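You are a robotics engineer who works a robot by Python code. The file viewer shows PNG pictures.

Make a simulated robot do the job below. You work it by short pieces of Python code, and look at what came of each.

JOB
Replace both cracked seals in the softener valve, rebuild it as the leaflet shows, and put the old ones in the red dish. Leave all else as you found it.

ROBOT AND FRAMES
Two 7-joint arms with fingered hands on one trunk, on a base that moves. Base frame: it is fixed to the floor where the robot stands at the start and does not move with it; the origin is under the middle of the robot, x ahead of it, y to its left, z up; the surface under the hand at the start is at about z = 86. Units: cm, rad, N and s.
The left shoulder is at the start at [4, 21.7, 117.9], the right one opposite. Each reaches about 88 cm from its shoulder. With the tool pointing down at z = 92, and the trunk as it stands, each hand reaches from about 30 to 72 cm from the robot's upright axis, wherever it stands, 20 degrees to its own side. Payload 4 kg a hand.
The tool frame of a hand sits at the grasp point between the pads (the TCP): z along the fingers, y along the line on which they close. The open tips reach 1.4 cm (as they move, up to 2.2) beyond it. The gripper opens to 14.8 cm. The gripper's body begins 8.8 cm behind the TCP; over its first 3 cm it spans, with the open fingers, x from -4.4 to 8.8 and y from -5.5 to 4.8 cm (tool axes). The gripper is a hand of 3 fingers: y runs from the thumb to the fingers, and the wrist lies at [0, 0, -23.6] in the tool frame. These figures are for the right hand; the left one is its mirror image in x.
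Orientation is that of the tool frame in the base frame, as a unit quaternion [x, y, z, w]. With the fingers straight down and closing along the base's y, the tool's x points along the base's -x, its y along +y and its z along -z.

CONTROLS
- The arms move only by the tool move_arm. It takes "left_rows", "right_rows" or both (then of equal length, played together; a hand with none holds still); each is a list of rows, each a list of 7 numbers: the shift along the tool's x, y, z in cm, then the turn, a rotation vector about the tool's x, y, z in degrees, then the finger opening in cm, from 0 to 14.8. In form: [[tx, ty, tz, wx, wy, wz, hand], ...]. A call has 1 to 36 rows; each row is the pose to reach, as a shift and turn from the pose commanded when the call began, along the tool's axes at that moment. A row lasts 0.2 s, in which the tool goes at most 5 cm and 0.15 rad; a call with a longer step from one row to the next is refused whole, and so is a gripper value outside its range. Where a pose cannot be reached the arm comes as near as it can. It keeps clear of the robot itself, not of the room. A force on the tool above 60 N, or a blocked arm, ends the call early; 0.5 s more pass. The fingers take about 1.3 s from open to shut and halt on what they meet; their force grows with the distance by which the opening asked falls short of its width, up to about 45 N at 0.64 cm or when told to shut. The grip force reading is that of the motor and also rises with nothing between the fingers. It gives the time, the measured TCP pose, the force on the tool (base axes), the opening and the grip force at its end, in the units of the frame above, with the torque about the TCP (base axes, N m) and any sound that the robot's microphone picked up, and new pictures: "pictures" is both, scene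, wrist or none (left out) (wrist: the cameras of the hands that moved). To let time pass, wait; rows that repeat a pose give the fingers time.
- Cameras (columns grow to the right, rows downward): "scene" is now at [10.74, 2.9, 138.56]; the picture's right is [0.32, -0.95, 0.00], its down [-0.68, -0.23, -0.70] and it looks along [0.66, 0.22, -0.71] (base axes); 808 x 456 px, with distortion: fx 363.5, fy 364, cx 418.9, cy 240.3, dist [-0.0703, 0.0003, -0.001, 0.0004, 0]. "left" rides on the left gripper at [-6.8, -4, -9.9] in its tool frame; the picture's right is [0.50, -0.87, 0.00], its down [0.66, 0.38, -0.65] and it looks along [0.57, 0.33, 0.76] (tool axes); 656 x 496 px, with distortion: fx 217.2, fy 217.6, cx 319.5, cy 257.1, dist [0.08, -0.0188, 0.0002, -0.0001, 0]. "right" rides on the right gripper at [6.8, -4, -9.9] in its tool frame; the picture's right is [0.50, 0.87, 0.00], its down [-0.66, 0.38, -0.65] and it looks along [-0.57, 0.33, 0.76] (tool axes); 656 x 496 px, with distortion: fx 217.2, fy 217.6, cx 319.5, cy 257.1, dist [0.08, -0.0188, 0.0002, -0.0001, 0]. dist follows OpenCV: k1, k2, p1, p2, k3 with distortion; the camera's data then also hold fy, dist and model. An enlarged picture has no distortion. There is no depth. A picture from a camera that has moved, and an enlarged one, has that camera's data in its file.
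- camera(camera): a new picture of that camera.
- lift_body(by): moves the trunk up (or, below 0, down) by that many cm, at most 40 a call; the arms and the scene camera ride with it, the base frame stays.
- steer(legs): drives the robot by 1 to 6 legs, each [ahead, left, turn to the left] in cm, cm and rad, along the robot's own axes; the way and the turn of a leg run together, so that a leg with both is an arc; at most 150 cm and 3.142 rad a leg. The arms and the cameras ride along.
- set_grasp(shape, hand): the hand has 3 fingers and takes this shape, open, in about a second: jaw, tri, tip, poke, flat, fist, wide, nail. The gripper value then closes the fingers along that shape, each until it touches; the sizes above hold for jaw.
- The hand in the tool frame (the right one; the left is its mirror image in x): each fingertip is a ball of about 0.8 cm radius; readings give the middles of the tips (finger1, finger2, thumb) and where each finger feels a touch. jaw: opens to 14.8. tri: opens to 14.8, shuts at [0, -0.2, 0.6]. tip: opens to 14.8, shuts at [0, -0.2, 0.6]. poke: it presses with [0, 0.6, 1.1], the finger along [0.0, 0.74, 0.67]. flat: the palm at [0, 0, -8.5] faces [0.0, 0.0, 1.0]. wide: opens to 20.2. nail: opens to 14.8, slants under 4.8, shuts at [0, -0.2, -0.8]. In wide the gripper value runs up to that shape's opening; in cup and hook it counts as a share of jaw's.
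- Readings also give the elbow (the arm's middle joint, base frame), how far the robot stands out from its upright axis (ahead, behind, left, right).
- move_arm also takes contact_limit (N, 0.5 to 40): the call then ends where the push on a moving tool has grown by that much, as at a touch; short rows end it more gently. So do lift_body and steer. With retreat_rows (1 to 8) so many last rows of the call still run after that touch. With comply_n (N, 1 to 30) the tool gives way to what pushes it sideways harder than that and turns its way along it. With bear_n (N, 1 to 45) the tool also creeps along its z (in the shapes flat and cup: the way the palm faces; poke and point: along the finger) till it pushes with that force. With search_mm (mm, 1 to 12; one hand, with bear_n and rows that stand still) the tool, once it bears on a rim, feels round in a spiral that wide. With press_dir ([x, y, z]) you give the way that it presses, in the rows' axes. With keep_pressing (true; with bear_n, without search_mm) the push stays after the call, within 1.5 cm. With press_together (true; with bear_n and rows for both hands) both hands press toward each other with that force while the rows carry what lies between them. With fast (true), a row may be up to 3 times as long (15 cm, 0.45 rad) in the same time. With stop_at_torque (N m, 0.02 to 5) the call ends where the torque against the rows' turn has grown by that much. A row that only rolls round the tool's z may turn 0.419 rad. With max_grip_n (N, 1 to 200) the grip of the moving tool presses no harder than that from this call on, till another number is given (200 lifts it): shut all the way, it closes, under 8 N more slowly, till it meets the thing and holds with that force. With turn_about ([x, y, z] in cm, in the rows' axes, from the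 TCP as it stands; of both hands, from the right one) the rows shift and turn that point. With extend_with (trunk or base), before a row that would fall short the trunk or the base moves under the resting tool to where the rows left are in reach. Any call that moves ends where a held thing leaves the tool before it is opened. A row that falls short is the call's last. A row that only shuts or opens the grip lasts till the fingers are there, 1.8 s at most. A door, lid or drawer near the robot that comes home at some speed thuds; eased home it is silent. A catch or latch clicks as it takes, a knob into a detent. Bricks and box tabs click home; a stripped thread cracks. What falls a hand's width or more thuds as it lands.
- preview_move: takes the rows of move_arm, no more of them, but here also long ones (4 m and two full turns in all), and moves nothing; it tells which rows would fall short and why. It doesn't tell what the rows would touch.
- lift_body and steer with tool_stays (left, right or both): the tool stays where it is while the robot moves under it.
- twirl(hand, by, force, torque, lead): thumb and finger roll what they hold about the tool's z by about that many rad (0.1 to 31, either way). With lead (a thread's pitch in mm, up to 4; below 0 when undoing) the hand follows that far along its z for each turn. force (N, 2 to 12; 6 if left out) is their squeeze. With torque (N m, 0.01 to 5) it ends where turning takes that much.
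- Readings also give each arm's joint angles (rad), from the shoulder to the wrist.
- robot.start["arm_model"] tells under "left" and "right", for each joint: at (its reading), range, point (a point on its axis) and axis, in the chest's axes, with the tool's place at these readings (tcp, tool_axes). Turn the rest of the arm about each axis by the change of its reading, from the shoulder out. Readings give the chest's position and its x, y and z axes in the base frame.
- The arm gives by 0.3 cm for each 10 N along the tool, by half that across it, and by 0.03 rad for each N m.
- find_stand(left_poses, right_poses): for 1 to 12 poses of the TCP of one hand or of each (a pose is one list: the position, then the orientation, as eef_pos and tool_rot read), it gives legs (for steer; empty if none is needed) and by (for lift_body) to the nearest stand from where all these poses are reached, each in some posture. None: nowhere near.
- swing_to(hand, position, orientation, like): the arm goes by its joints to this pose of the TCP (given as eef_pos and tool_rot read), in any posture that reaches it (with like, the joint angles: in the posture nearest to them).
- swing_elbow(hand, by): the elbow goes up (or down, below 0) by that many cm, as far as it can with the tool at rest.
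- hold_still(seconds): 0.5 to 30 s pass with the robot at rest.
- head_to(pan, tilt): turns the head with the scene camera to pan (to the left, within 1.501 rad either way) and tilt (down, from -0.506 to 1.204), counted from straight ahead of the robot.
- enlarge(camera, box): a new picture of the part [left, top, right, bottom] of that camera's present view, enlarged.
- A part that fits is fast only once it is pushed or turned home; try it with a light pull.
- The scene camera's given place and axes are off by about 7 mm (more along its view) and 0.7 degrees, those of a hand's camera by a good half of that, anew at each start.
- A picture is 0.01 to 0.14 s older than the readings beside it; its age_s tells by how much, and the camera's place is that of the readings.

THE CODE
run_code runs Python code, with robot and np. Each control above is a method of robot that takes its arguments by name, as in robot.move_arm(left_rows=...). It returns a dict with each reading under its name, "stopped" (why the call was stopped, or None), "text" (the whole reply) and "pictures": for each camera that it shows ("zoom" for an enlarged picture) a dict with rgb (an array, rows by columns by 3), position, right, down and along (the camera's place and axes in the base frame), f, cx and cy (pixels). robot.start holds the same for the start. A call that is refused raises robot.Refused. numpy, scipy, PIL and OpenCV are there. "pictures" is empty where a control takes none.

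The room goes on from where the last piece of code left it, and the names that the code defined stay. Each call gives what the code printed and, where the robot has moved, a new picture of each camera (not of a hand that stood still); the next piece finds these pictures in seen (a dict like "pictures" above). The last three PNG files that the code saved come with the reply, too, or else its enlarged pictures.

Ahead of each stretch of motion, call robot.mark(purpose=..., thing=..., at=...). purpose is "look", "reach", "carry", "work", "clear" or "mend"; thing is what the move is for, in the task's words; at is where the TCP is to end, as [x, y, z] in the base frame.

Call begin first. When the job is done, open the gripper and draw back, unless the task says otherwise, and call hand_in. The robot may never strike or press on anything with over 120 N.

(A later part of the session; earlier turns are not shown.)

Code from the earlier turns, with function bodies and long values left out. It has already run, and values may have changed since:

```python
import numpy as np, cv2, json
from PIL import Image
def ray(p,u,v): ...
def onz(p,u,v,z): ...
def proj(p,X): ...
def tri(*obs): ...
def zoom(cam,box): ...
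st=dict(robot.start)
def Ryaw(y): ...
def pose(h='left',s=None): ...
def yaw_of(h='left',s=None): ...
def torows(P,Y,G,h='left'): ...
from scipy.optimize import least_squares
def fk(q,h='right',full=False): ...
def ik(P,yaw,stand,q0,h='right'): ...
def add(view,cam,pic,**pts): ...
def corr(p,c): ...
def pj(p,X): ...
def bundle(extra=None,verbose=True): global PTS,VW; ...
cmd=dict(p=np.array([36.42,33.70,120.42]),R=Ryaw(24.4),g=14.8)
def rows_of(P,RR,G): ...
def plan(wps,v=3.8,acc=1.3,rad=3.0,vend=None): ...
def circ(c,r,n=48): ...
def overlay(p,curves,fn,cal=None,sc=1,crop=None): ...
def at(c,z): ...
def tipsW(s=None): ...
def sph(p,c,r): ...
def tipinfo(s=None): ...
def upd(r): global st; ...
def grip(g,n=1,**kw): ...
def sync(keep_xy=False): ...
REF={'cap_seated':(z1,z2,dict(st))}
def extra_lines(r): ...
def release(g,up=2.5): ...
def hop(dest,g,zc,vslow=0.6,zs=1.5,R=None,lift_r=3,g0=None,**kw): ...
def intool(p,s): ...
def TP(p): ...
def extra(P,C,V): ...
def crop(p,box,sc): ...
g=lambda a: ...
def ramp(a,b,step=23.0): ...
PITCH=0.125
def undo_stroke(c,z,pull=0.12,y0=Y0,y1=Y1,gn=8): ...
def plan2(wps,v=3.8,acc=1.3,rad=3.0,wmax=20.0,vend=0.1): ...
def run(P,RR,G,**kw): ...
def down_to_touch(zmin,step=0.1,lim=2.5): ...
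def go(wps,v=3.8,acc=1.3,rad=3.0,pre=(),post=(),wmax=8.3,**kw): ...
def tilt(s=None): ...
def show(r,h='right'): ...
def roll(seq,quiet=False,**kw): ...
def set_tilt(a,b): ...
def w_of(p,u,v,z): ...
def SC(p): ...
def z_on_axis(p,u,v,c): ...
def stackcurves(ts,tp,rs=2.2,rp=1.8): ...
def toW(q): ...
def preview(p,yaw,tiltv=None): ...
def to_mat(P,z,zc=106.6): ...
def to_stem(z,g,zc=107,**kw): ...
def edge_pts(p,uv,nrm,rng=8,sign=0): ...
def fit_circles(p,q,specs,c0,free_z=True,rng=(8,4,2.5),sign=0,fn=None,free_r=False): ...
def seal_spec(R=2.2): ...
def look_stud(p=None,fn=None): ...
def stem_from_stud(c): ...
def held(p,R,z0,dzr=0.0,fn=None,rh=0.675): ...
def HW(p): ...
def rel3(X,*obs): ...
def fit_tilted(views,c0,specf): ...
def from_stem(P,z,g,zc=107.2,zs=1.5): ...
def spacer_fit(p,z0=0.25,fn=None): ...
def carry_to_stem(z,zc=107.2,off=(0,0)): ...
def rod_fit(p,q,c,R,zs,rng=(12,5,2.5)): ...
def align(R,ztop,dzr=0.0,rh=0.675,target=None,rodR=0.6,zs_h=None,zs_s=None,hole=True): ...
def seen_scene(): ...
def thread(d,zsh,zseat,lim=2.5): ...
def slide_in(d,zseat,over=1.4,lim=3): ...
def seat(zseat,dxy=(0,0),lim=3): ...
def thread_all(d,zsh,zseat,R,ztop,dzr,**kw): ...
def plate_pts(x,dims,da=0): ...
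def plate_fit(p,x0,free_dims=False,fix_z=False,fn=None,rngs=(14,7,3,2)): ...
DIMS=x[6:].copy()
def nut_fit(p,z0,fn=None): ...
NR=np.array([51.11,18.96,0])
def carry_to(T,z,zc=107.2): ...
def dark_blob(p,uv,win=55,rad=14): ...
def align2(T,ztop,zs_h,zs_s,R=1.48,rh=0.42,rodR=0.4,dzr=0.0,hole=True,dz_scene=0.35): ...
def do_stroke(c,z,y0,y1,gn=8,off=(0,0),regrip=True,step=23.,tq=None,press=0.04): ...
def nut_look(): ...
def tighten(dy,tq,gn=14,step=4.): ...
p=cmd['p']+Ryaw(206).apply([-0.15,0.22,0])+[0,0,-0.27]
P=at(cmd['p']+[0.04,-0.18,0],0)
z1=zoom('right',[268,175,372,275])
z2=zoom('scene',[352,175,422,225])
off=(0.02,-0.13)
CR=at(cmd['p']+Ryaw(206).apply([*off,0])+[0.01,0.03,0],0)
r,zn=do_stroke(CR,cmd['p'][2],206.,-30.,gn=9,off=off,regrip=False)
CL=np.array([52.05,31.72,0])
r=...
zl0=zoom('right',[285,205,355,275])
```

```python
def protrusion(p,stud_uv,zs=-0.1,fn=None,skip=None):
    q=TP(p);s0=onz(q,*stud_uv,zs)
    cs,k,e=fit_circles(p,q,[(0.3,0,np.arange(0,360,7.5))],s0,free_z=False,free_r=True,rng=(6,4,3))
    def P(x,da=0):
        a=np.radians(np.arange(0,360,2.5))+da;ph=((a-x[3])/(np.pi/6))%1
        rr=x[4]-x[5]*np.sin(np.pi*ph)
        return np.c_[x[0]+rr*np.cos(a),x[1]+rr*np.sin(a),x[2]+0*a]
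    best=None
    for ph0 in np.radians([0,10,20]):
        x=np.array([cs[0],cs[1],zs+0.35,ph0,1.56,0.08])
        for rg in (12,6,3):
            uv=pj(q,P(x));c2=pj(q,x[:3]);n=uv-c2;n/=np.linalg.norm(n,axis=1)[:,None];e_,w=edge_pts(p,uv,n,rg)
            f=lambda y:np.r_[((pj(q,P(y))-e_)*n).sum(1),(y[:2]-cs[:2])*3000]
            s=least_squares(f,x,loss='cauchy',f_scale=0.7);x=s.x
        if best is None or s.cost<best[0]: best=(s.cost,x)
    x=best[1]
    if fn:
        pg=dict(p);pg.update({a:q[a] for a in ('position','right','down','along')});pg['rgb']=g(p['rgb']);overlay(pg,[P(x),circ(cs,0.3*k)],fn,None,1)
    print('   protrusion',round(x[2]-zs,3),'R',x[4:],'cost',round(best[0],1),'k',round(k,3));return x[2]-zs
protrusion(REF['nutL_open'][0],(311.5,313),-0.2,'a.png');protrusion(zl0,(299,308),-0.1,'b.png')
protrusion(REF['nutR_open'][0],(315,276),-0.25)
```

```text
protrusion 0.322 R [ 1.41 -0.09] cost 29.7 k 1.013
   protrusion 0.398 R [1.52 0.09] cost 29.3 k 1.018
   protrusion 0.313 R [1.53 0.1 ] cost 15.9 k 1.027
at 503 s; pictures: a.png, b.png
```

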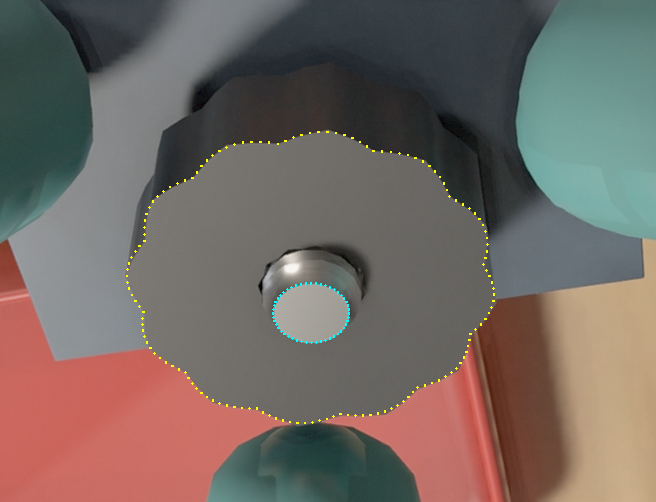

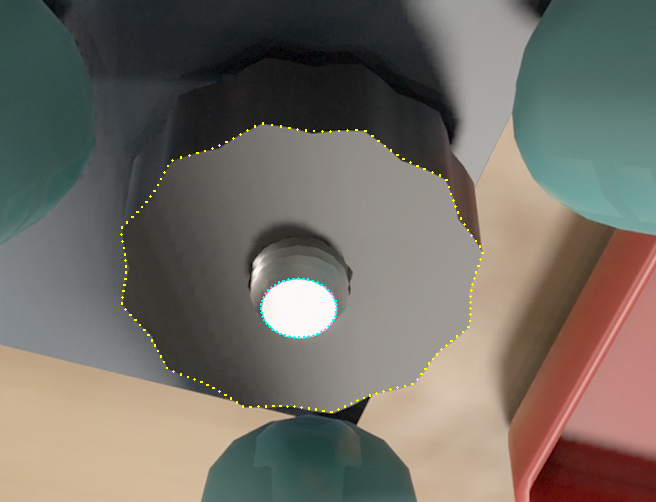

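```python
import inspect
robot.mark(purpose="mend",thing="left thumb nut",at=[52.05,31.72,101.75])
p0=cmd['p'].copy();y0=cmd['yaw'];y1=y0+185
seq=[(p0,y0,0)]
ys=ramp(y0,y1,18)
seq+=[(p0+[0,0,PITCH*(y-y0)/360],y,0) for y in ys]
seq+=[seq[-1]]
r=roll(seq,max_grip_n=16)
tipinfo()
zc=nut_look()
print(zc['rgb'].shape)
```

```text
stopped: None | t 507.1 | pos [52.18, 31.68, 101.68] | yaw 170.9 tilt [-0.11  0.12] | F [2.3, -2.6, 0.0] | M [-0.03, -0.02, 0.01] | w 2.44 | gf 15.7
   rows 14 cmd [ 52.05  31.72 101.74] d [ 0.13 -0.04 -0.06] meanF None j7 -0.435
   tips [[1.62, 0.92, 0.64], [-1.71, 1.01, 0.68], [-0.01, -1.94, 0.49]] centre tool [-0.07 -0.01] dia 2.26 world [ 52.11  31.7  101.08] {'right_touch': [[1.16, 0.63, 0.6], [-1.32, 0.71, 0.6], [-0.06, -1.51, 0.56]]}
(502, 656, 3)
at 507 s; pictures: scene, right, a.png
```

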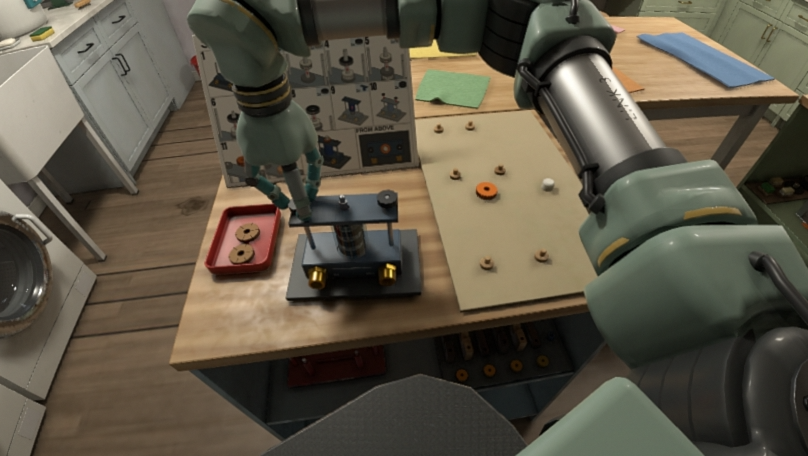

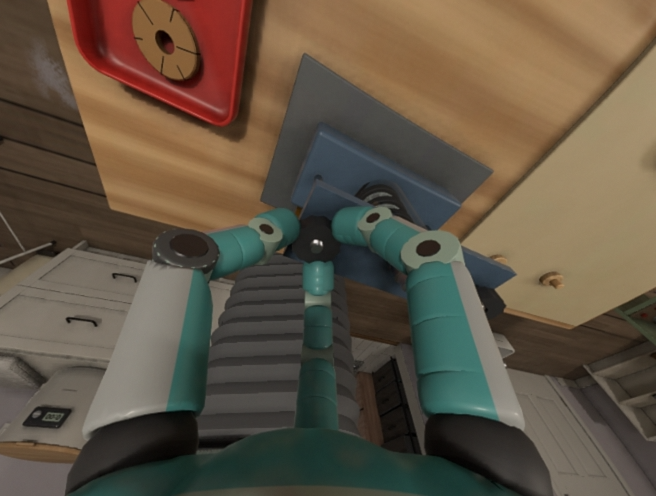

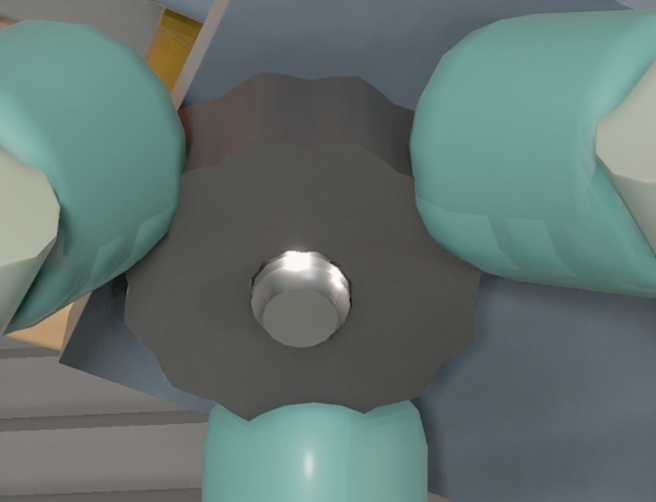

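```python
r=grip(3.9,n=2)
zc=nut_look()
try:
    protrusion(zc,(300,318),-0.04,'b.png')
except Exception as e: print(e)
```

```text
stopped: None | t 508.7 | pos [52.02, 31.85, 101.9] | yaw 170.7 tilt [0.02 0.23] | F [-0.1, 1.0, 0.7] | M [0.03, 0.02, -0.01] | w 3.94 | gf 0.0
   rows 2 cmd [ 52.05  31.72 101.74] d [-0.03  0.13  0.16] meanF [0.8, -0.88, -0.19] j7 -0.429
   protrusion 0.419 R [1.6  0.09] cost 60.7 k 1.025
at 509 s; pictures: scene, right, a.png, b.png
```

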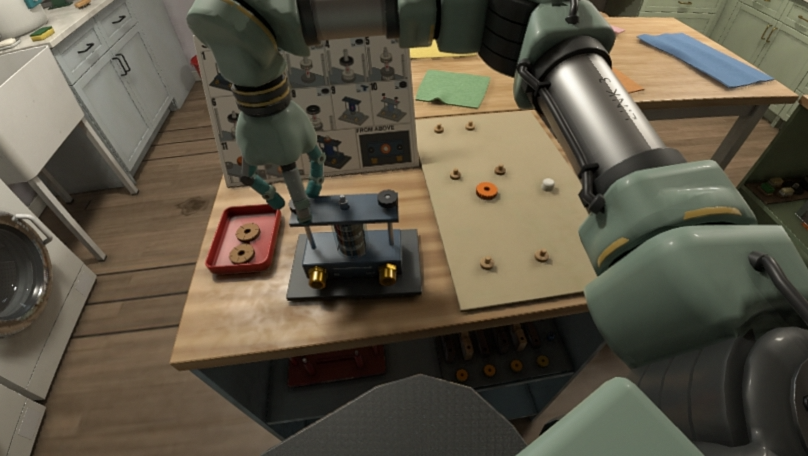

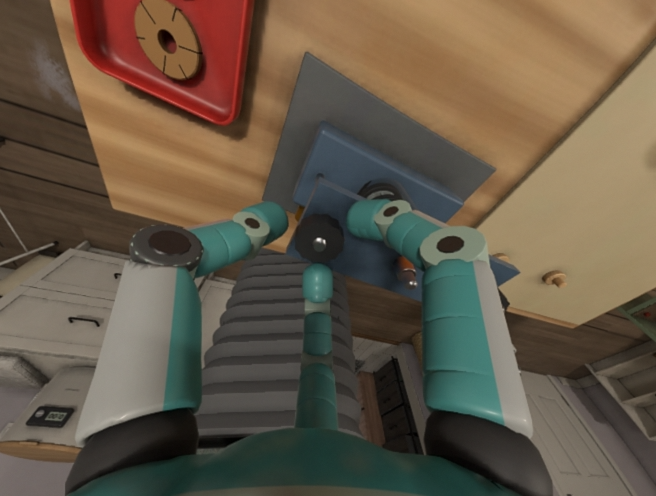

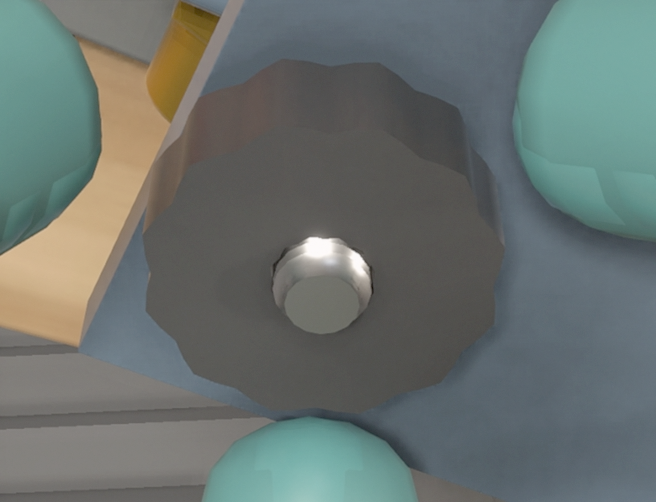

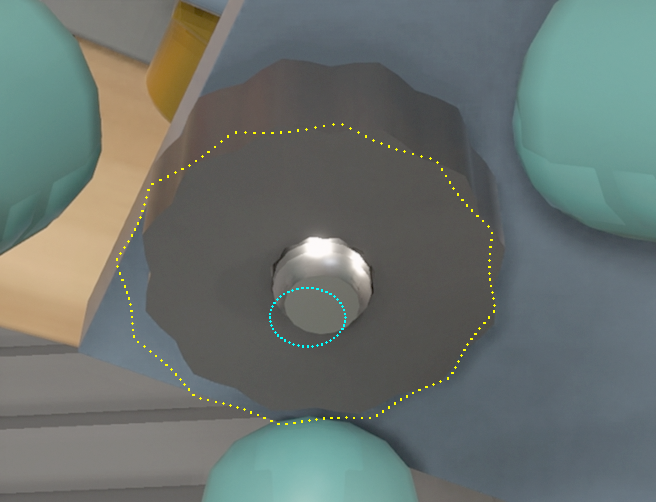

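```python
protrusion(zc,(322,304),0.12,'b.png')
protrusion(zc,(322,304),0.0,None)
for k in ['nutR_open','nutL_open']:
    print(k,REF[k]['rgb'].shape,REF[k]['f'])
Image.fromarray(g(REF['nutL_open']['rgb'])).save('c.png')
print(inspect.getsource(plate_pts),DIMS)
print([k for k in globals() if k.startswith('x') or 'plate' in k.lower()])
```

```text
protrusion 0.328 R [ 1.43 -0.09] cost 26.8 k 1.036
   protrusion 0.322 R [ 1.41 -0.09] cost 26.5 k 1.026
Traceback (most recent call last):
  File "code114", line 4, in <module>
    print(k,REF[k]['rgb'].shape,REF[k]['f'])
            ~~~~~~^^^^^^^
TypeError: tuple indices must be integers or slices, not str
at 509 s; pictures: b.png
```

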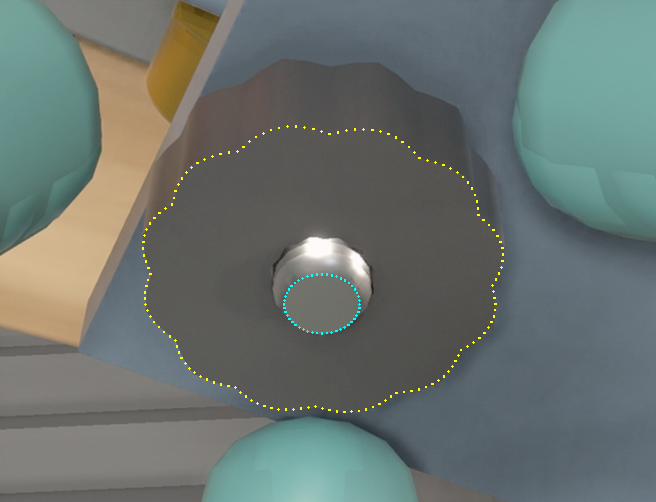

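```python
robot.mark(purpose="reach",thing="right thumb nut",at=[51.09,18.91,101.95])
r=go([dict(p=at(CL,103.6),yaw=185,r=0,v=1.5),dict(p=at(CL,105.0),yaw=200,r=1.2),dict(p=at(CR,105.0),yaw=282,r=1.2,g=3.9),dict(p=at(CR,103.6),yaw=296,r=0),dict(p=at(CR,101.95),yaw=306,v=0.8)],contact_limit=None) if False else None
import inspect
seq=plan2([dict(p=at(CL,103.4),yaw=185,r=0,v=1.5),dict(p=at(CL,105.0),yaw=200,r=1.2),dict(p=at(CR,105.0),yaw=280,r=1.2,g=3.9),dict(p=at(CR,103.4),yaw=294,r=0),dict(p=at(CR,101.95),yaw=306,v=0.8)],3.8,1.3,3.0,8.3)
for s in seq: print(np.round(s[0],2),round(s[1],1),s[2])
```

```text
[ 52.05  31.72 101.95] 172.7 3.9
[ 52.05  31.72 102.33] 176.0 3.9
[ 52.05  31.72 102.72] 179.2 3.9
[ 52.05  31.72 103.1 ] 182.5 3.9
[ 52.05  31.72 103.49] 185.8 3.9
[ 52.05  31.72 104.01] 190.7 3.9
[ 52.05  31.7  104.41] 194.6 3.9
[ 52.04  31.59 104.71] 198.1 3.9
[ 52.02  31.34 104.93] 201.7 3.8999999999999995
[ 51.99  30.87 105.  ] 205.3 3.9
[ 51.92  30.04 105.  ] 210.5 3.9
[ 51.83  28.8  105.  ] 218.2 3.9
[ 51.73  27.48 105.  ] 226.5 3.9
[ 51.63  26.16 105.  ] 234.7 3.9
[ 51.53  24.84 105.  ] 243.0 3.9
[ 51.44  23.51 105.  ] 251.2 3.9
[ 51.34  22.19 105.  ] 259.5 3.9
[ 51.24  20.95 105.  ] 267.2 3.9
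[ 51.17  20.02 105.  ] 273.0 3.9
[ 51.13  19.44 104.97] 276.9 3.8999999999999995
[ 51.11  19.11 104.8 ] 280.5 3.899999999999999
[ 51.09  18.94 104.51] 284.0 3.9000000000000004
[ 51.09  18.91 104.13] 287.6 3.9
[ 51.09  18.91 103.64] 291.9 3.9
[ 51.09  18.91 103.35] 294.4 3.9
[ 51.09  18.91 103.14] 296.1 3.9
[ 51.09  18.91 102.93] 297.9 3.9
[ 51.09  18.91 102.72] 299.6 3.9
[ 51.09  18.91 102.51] 301.3 3.9
[ 51.09  18.91 102.3 ] 303.1 3.9
[ 51.09  18.91 102.09] 304.8 3.9
[ 51.09  18.91 101.95] 306.0 3.9
at 509 s; pictures: none, as the robot has not moved
```

```python
r=roll(seq)
zc=nut_look()
```

```text
stopped: None | t 515.4 | pos [51.0, 18.96, 102.09] | yaw -54.3 tilt [-0.26  0.  ] | F [-0.3, 0.0, 0.1] | M [-0.01, 0.0, 0.02] | w 3.94 | gf 0.1
   rows 32 cmd [ 51.09  18.91 101.95] d [-0.09  0.05  0.14] meanF None j7 -2.786
at 515 s; pictures: scene, right, a.png
```

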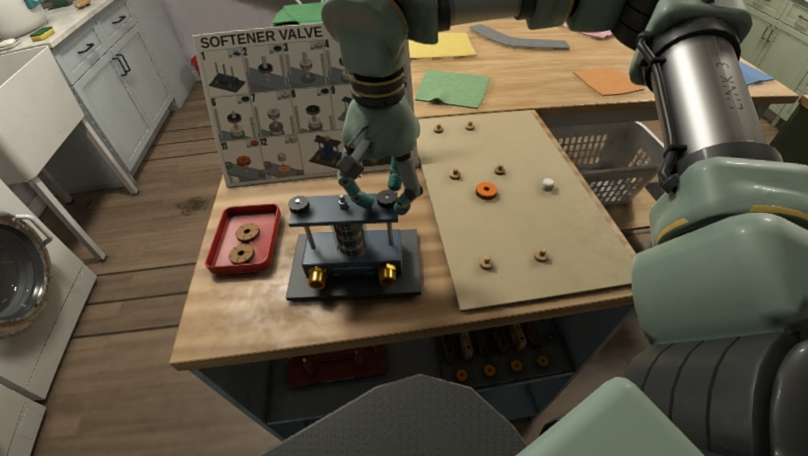

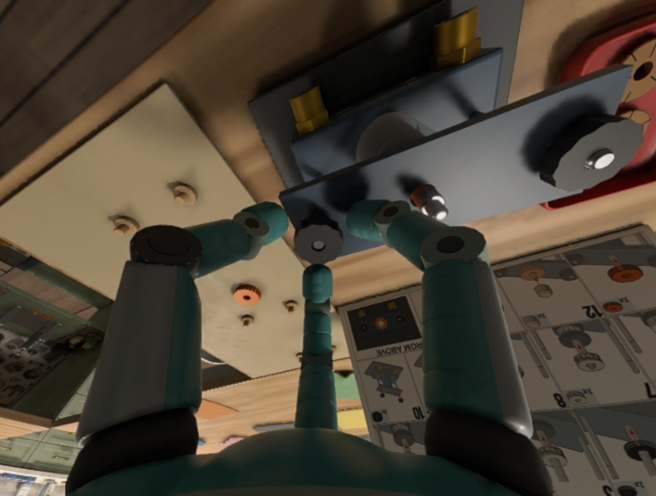

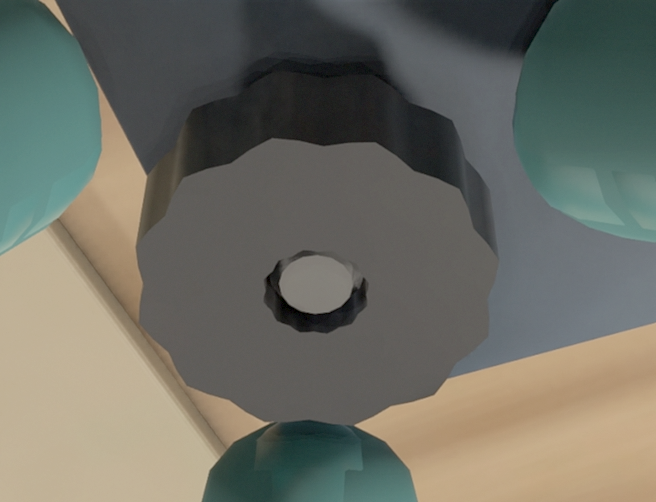

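```python
try: protrusion(zc,(317,284),0.3,None)
except Exception as e: print(e)
robot.mark(purpose="work",thing="right thumb nut",at=[51.09,18.91,101.75])
seq=[(cmd['p'],cmd['yaw'],0)]
z=101.95;y0=306.;y1=-30.;fall=PITCH*(y0-y1)/360
seq+=[(at(CR,z-(fall+0.04)*(y0-y)/(y0-y1)),y,0) for y in ramp(y0,y1)]
seq+=[seq[-1]]
r=roll(seq,max_grip_n=8);tipinfo()
z-=fall
zc=nut_look();Image.fromarray(g(zc['rgb'])).save('b.png')
```

```text
protrusion 0.352 R [ 1.51 -0.04] cost 58.0 k 1.025
stopped: None | t 520.1 | pos [51.04, 18.93, 101.95] | yaw -30.3 tilt [-0.08  0.14] | F [-2.0, 0.4, 3.4] | M [0.02, -0.03, 0.06] | w 2.44 | gf 8.2
   rows 18 cmd [ 51.09  18.91 101.79] d [-0.05  0.02  0.16] meanF None j7 2.8
   tips [[1.71, 1.08, 0.63], [-1.75, 1.05, 0.62], [0.0, -1.94, 0.48]] centre tool [-0.01  0.06] dia 2.4 world [ 51.08  18.98 101.37] {'right_touch': [[1.21, 0.73, 0.57], [-1.38, 0.92, 0.61], [0.08, -1.37, 0.54]]}
at 520 s; pictures: scene, right, a.png, b.png
```

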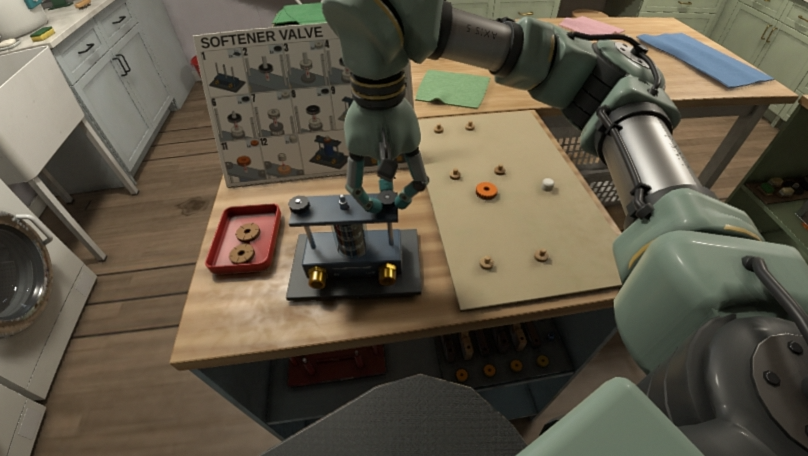

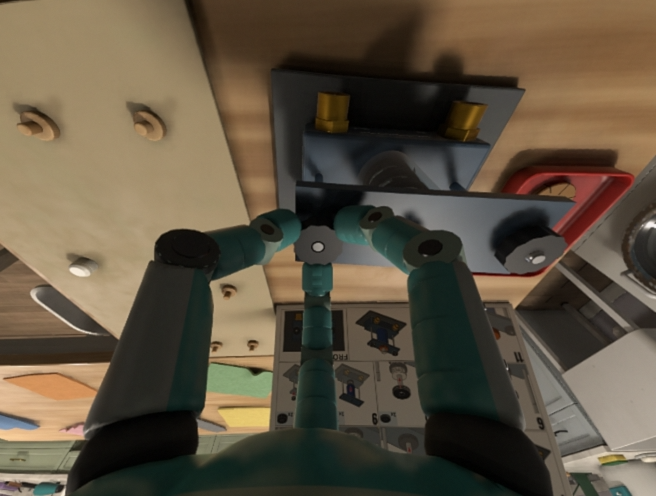

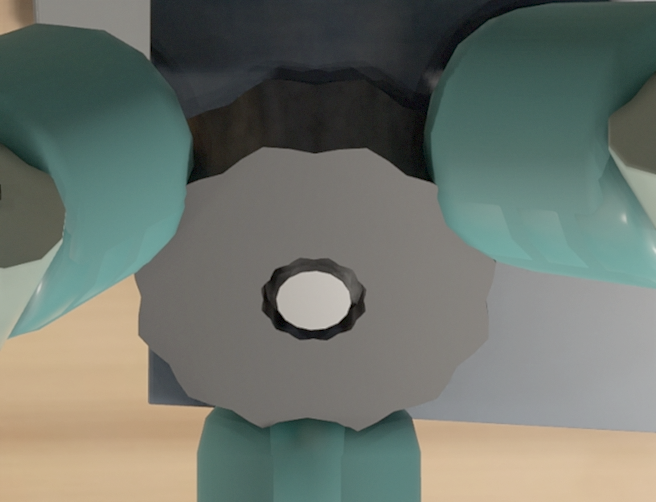

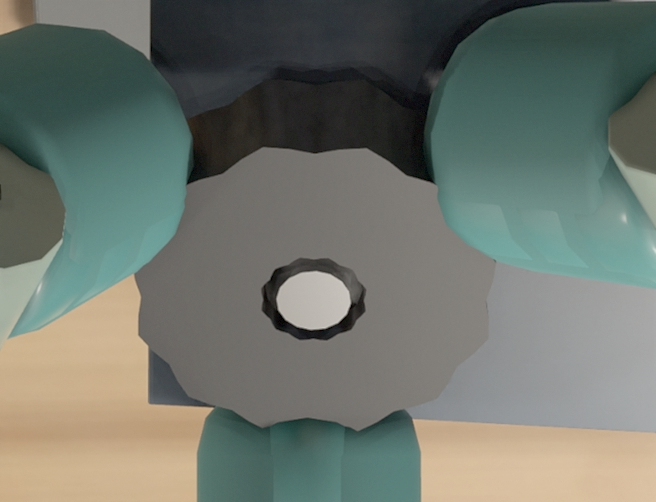

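```python
r,z=do_stroke(CR,z,306.,-30.,gn=8,press=0.02)
zc=nut_look();Image.fromarray(g(zc['rgb'])).save('b.png')
if not r['stopped'] and abs(r['right_moment'][2])<0.12:
    r,z=do_stroke(CR,z,306.,-30.,gn=8,press=0.02)
tipinfo();print(z)
zc=nut_look()
```

```text
stopped: None | t 529.0 | pos [51.13, 18.86, 101.7] | yaw -30.3 tilt [-0.03 -0.11] | F [2.8, 0.9, -0.9] | M [-0.04, -0.04, 0.02] | w 2.68 | gf 8.5
   rows 35 cmd [ 51.09  18.91 101.7 ] d [ 0.04 -0.05  0.  ] meanF None j7 2.803
stopped: None | t 538.0 | pos [50.98, 18.96, 101.59] | yaw -30.3 tilt [-0.11  0.03] | F [0.2, 0.5, 2.2] | M [0.01, 0.0, 0.05] | w 2.6 | gf 8.3
   rows 35 cmd [ 51.09  18.91 101.58] d [-0.11  0.05  0.01] meanF None j7 2.806
   tips [[1.77, 1.04, 0.66], [-1.71, 1.12, 0.5], [0.02, -1.86, 0.58]] centre tool [0.01 0.13] dia 2.37 world [ 51.04  19.07 101.01] {'right_touch': [[1.45, 0.72, 0.61], [-1.3, 0.9, 0.45], [0.14, -1.41, 0.5]]}
101.60000000000002
at 538 s; pictures: scene, right, b.png, a.png
```

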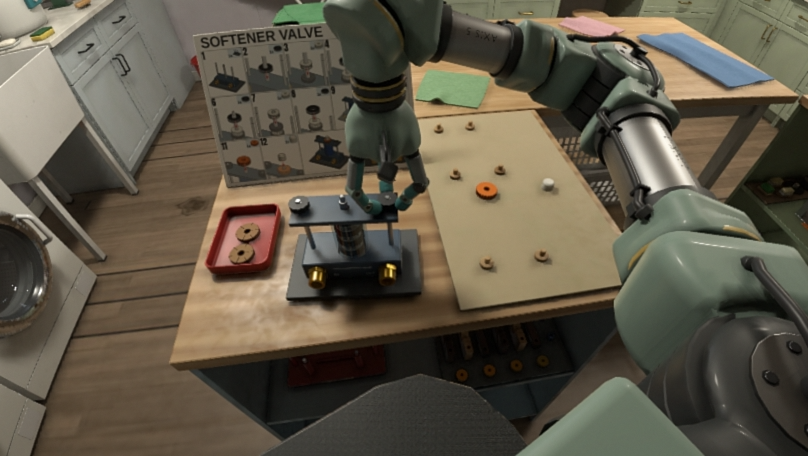

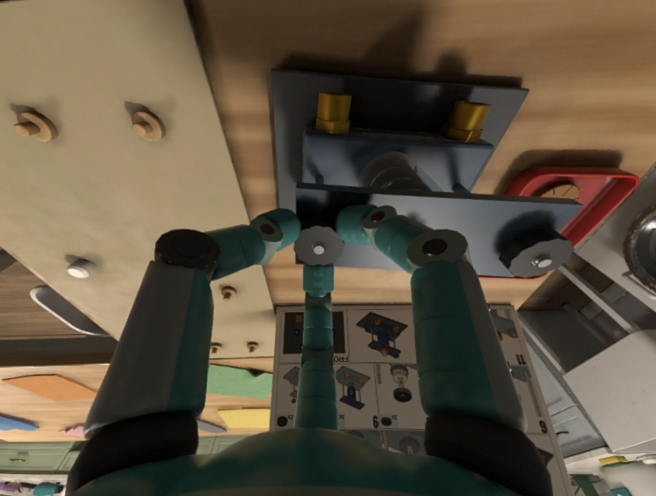

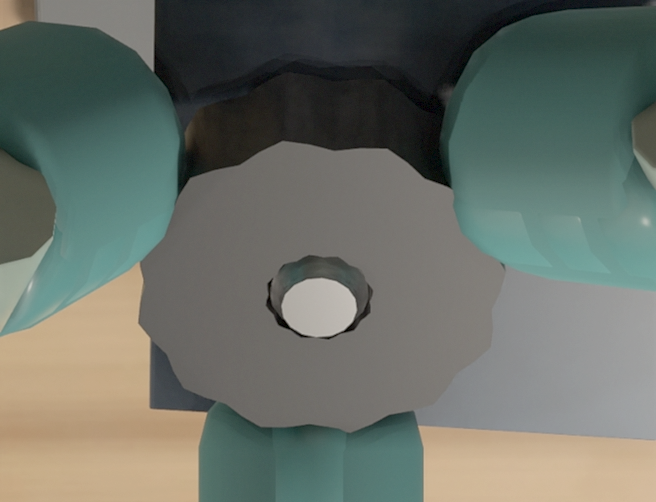

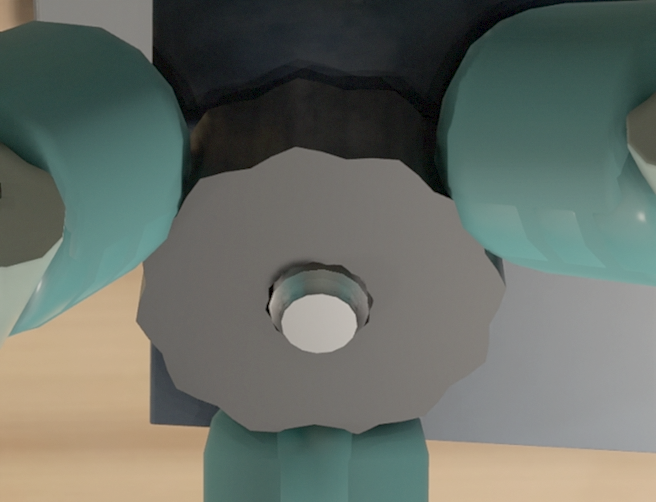

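```python
p0=cmd['p'].copy();z=101.70
seq=[(p0,cmd['yaw'],3.7)];ys=ramp(cmd['yaw'],306.)
seq+=[(p0+(at(CR,z)-p0)*(i+1)/len(ys),y,3.7) for i,y in enumerate(ys)]
r=roll(seq,max_grip_n=14)
zc=nut_look()
def studuv(zc,guess=(320,315)):
    im=zc['rgb'].astype(float).mean(2);u,v=guess
    import cv2
    sub=cv2.GaussianBlur(im,(0,0),2)
    best=None
    H,W=im.shape
    a=np.radians(np.arange(0,360,10.))
    for uu in range(u-30,u+31,2):
        for vv in range(v-30,v+31,2):
            i1=sub[(vv+27*np.sin(a)).astype(int),(uu+34*np.cos(a)).astype(int)];i2=sub[(vv+33*np.sin(a)).astype(int),(uu+42*np.cos(a)).astype(int)]
            i0=sub[(vv+15*np.sin(a)).astype(int),(uu+20*np.cos(a)).astype(int)]
            s=np.minimum(np.abs(i1-i2),25).mean()-np.r_[i0,i1].std()
            if best is None or s>best[0]: best=(s,uu,vv)
    return best[1:]
uv=studuv(zc);print(uv)
protrusion(zc,uv,r['right_eef_pos'][2]-101.78,'b.png')
```

```text
stopped: None | t 542.5 | pos [51.0, 18.92, 101.66] | yaw -53.9 tilt [-0.2  0.1] | F [0.0, -0.1, -0.3] | M [0.01, 0.0, -0.01] | w 3.72 | gf 0.0
   rows 17 cmd [ 51.09  18.91 101.7 ] d [-0.09  0.01 -0.04] meanF None j7 -2.784
(320, 319)
   protrusion 0.248 R [1.54 0.1 ] cost 32.5 k 1.014
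at 543 s; pictures: scene, right, a.png, b.png
```

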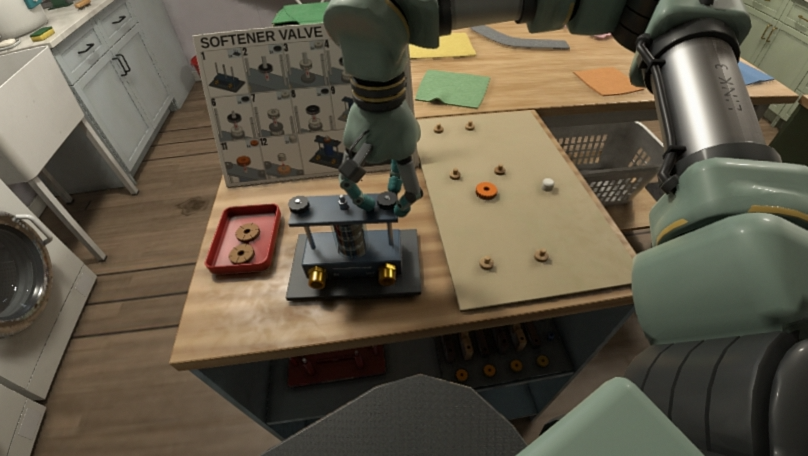

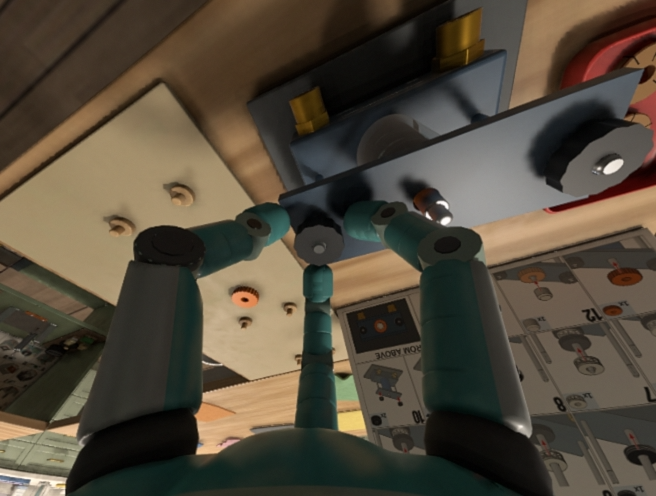

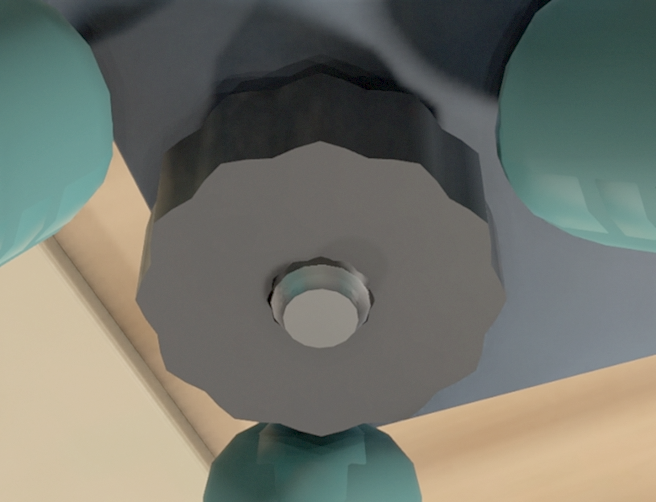

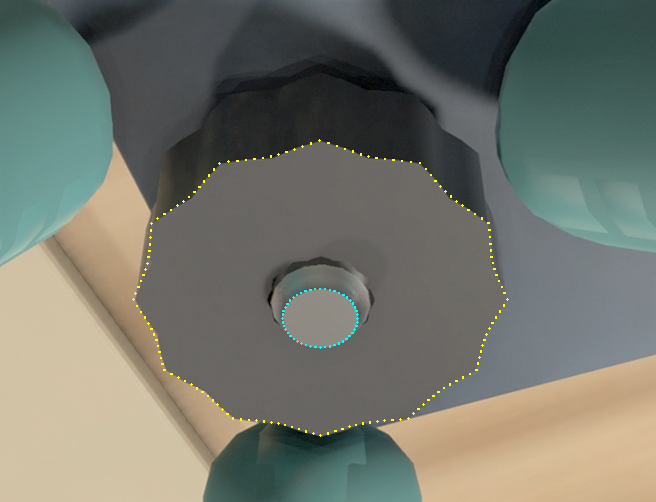

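```python
robot.mark(purpose="work",thing="right thumb nut",at=[51.09,18.91,101.6])
grip(0,max_grip_n=16,quiet=True)
r,zz=do_stroke(CR,101.70,306.,16.,gn=16,regrip=False,step=9.5,tq=0.15,press=0.0)
print(cmd,r['stopped'])
tipinfo();zc=nut_look()
```

```text
stopped: stopped in row 30 (right hand): the torq | t 551.0 | pos [51.18, 18.95, 101.68] | yaw 34.7 tilt [-0.21  0.29] | F [1.5, -2.3, 0.8] | M [-0.03, 0.03, 0.14] | w 2.55 | gf 15.8
   rows 32 cmd [ 51.09  18.91 101.6 ] d [0.09 0.04 0.08] meanF None j7 1.791
   >> ['stopped in row 30 (right hand): the torque grew by the amount asked; the commanded pose is now the measured one']
{'p': array([ 51.09,  18.91, 101.61]), 'R': Rotation.from_matrix(array([[-0.82, -0.57,  0.  ],
                            [-0.57,  0.82,  0.  ],
                            [-0.  ,  0.  , -1.  ]])), 'g': 0.0, 'yaw': 34.66010051384403} stopped in row 30 (right hand): the torque grew by the amount asked; the commanded pose is now the measured one
   tips [[1.88, 0.88, 0.47], [-1.69, 1.02, 0.51], [0.08, -1.72, 0.46]] centre tool [0.07 0.21] dia 2.27 world [ 51.    19.09 101.2 ] {'right_touch': [[1.4, 0.88, 0.62], [-1.1, 0.88, 0.55], [0.01, -1.3, 0.5]]}
at 551 s; pictures: scene, right, a.png
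```

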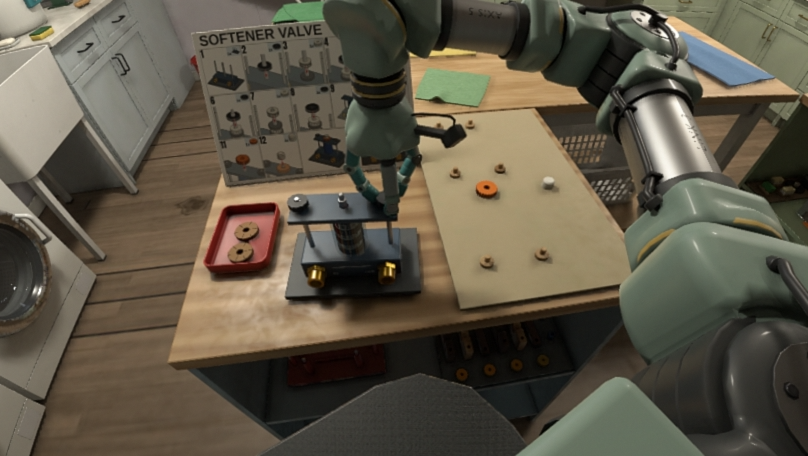

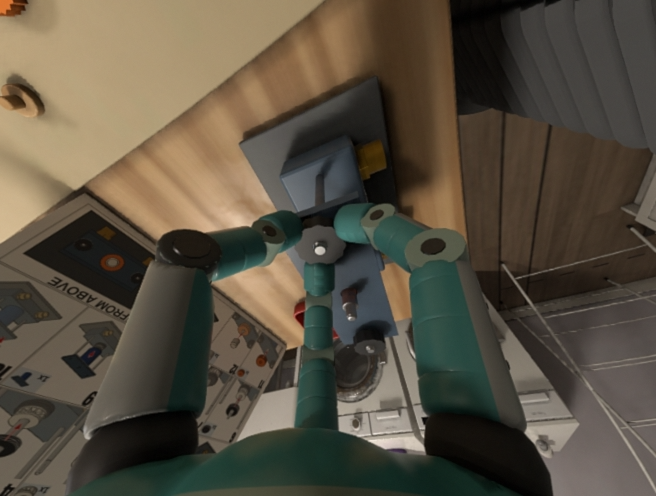

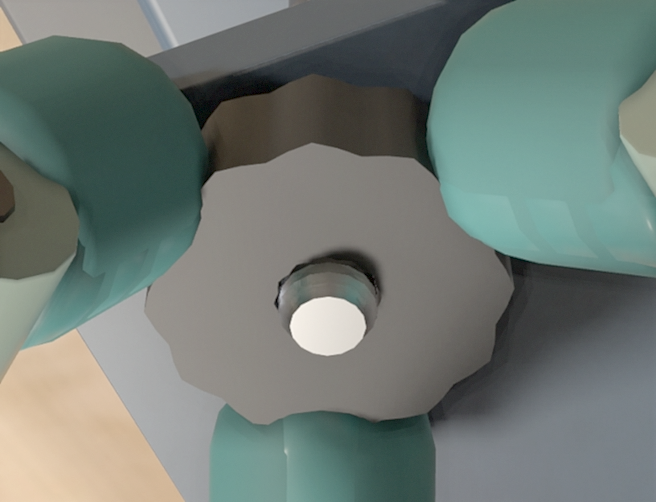

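```python
sync();set_tilt(*tilt(st));print(cmd)
r=tighten(14,0.06,gn=16,step=2.)
print(r['text'][:600])
```

```text
{'p': array([ 51.18,  18.95, 101.68]), 'R': Rotation.from_matrix(array([[-0.82, -0.57, -0.  ],
                            [-0.57,  0.82,  0.01],
                            [ 0.  ,  0.01, -1.  ]])), 'g': 0.0, 'yaw': 34.66010051384403}
stopped: stopped in row 4 (right hand): the torqu | t 552.3 | pos [51.18, 18.93, 101.67] | yaw 29.8 tilt [-0.03  0.11] | F [-0.1, -1.7, 0.4] | M [0.01, 0.09, 0.19] | w 2.54 | gf 15.8
   rows 9 cmd [ 51.18  18.95 101.68] d [ 0.   -0.02 -0.01] meanF None j7 1.869
   >> ['stopped in row 4 (right hand): the torque grew by the amount asked; the commanded pose is now the measured one']
time_s: 552.3
left_eef_pos: [20.33, 66.17, 120.77]
left_tool_rot: [-0.212, 0.977, 0.0, -0.001]
left_ft_force: [0.7, 0.4, 0.3]
left_moment: [-0.01, 0.02, -0.03]
left_grip_width: 14.77
left_grip_force: 0.0
left_shape: jaw
left_fingertips: [[-7.1, 4.1, 0.63], [7.16, 4.18, 0.59], [0.05, -8.27, 0.65]]
left_joint angles: [-0.159, 2.417, 0.421, 1.838, -1.29, 1.801, -1.644]
left_elbow: [-8.12, 65.92, 144.59]
right_eef_pos: [51.18, 18.93, 101.67]
right_tool_rot: [-0.257, 0.966, 0.001, 0.0]
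right_ft_force: [-0.1, -1.7, 0.4]
right_moment: [0.01, 0.09, 0.19]
right_grip_width: 2.54
right_grip_force: 15.8
r
at 552 s; pictures: scene, right
```

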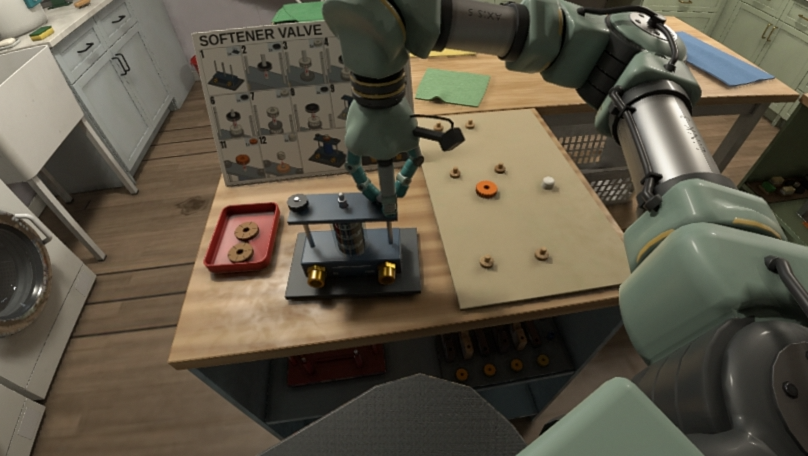

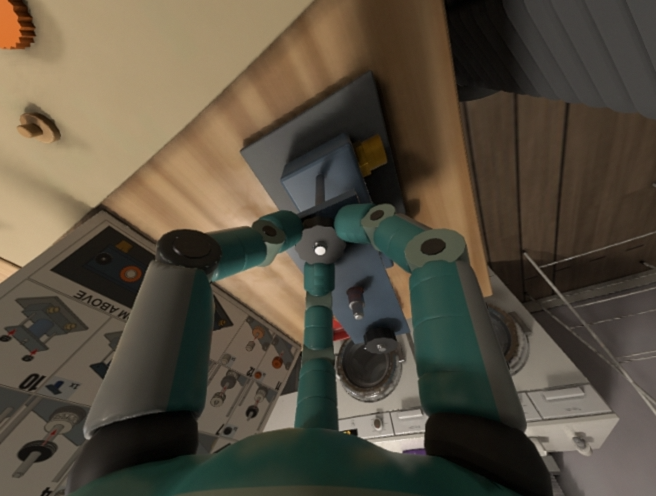

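```python
sync();set_tilt(*tilt(st))
robot.mark(purpose="clear",thing="right thumb nut",at=[51.1,18.93,101.7])
r=roll([(cmd['p'],cmd['yaw'],3.9)])
zc=nut_look();uv=studuv(zc);print(uv)
protrusion(zc,uv,r['right_eef_pos'][2]-101.78,'a.png')
z2=zoom('scene',[275,170,425,300]);Image.fromarray(g(z2['rgb'])).save('b.png')
z3=zoom('right',[335,270,425,380]);Image.fromarray(g(z3['rgb'])).save('c.png')
```

```text
stopped: None | t 553.0 | pos [51.19, 18.99, 101.69] | yaw 29.5 tilt [0.11 0.03] | F [0.6, 0.4, 0.4] | M [-0.01, -0.01, 0.02] | w 2.93 | gf 0.0
   rows 1 cmd [ 51.18  18.93 101.67] d [0.01 0.06 0.02] meanF None j7 1.873
(324, 319)
   protrusion 0.344 R [ 1.43 -0.09] cost 23.9 k 1.036
at 553 s; pictures: scene, right, a.png, b.png, c.png
```

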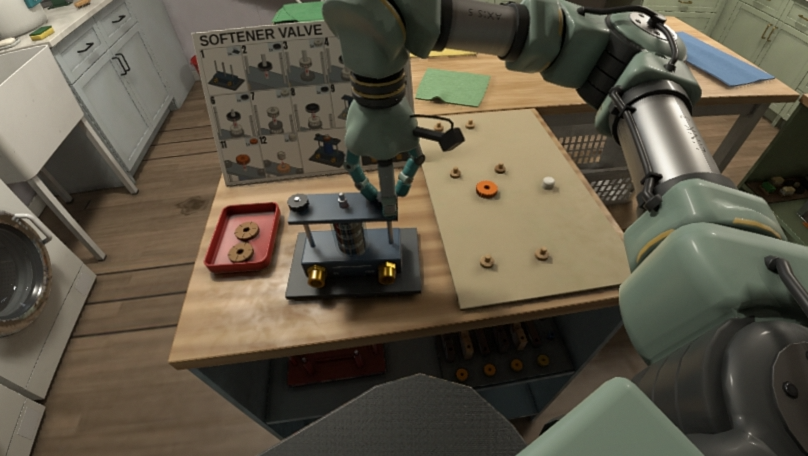

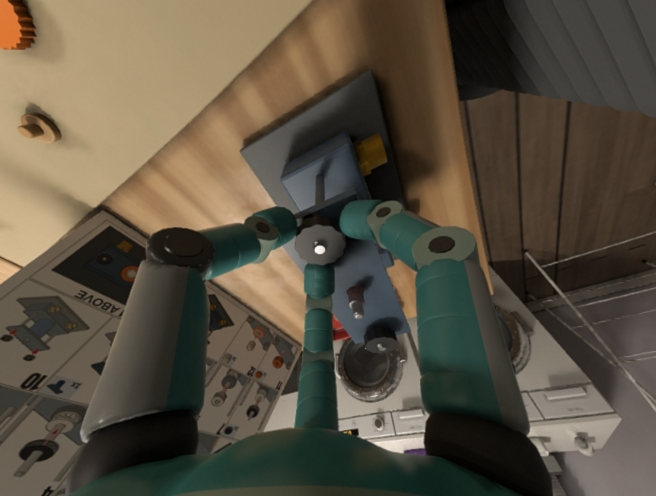

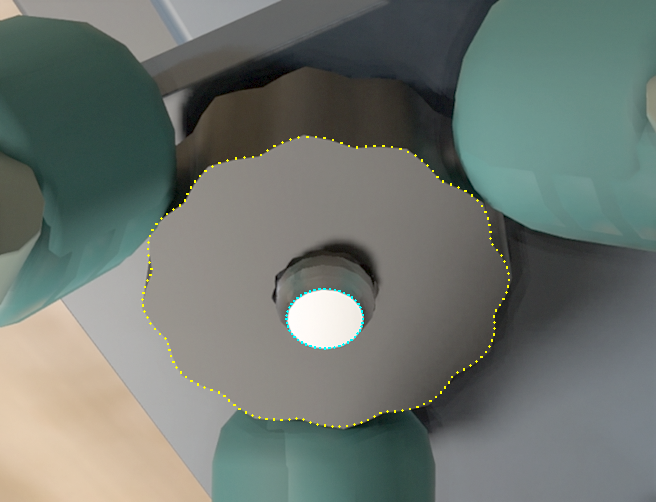

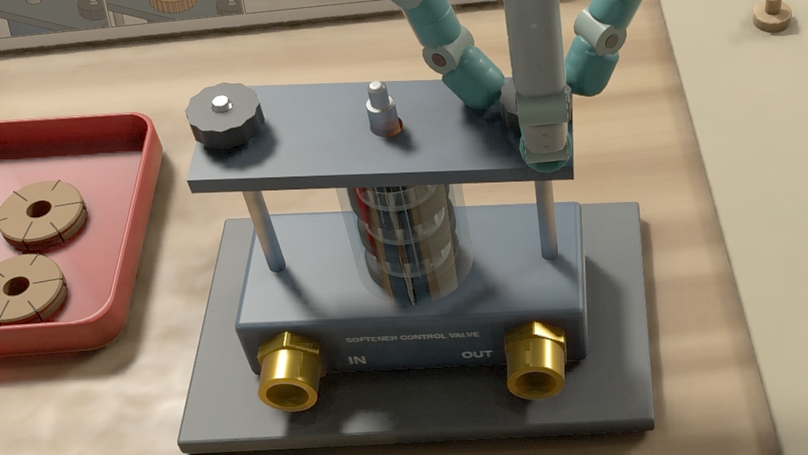

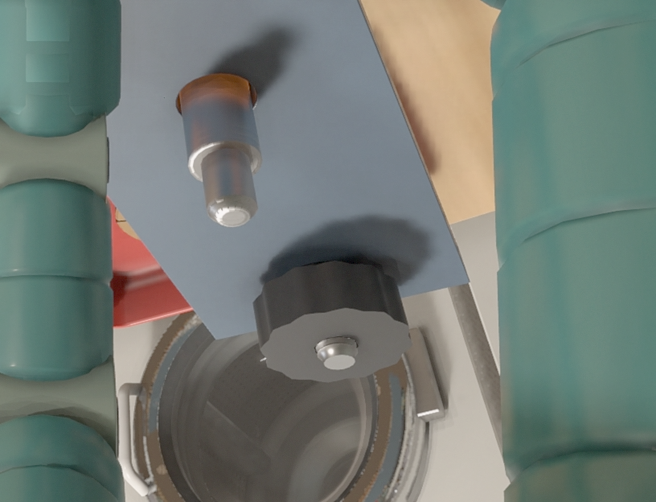

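```python
robot.mark(purpose="reach",thing="left thumb nut",at=[52.05,31.74,101.72])
CL2=np.array([52.05,31.73,0])
y=cmd['yaw']
r=go([dict(p=at(CR,103.4),yaw=y+8,r=0,v=1.5),dict(p=at(CR,105.0),yaw=y+20,r=1.2),dict(p=at(CL2,105.0),yaw=y+80,r=1.2,g=3.9),dict(p=at(CL2,103.4),yaw=y+90,r=0),dict(p=at(CL2,101.72),yaw=126,v=0.8)],pre=[3.9])
zc=nut_look();uv=studuv(zc);print(uv)
protrusion(zc,uv,r['right_eef_pos'][2]-101.78,'a.png')
```

```text
stopped: None | t 558.3 | pos [52.22, 31.63, 101.69] | yaw 125.7 tilt [ 0.05 -0.15] | F [0.1, -0.4, 0.0] | M [-0.01, -0.01, 0.01] | w 3.82 | gf 0.1
   rows 24 cmd [ 52.05  31.73 101.72] d [ 0.17 -0.1  -0.03] meanF None j7 0.332
(290, 319)
   protrusion 0.327 R [1.54 0.09] cost 28.9 k 1.026
at 558 s; pictures: scene, right, a.png
```

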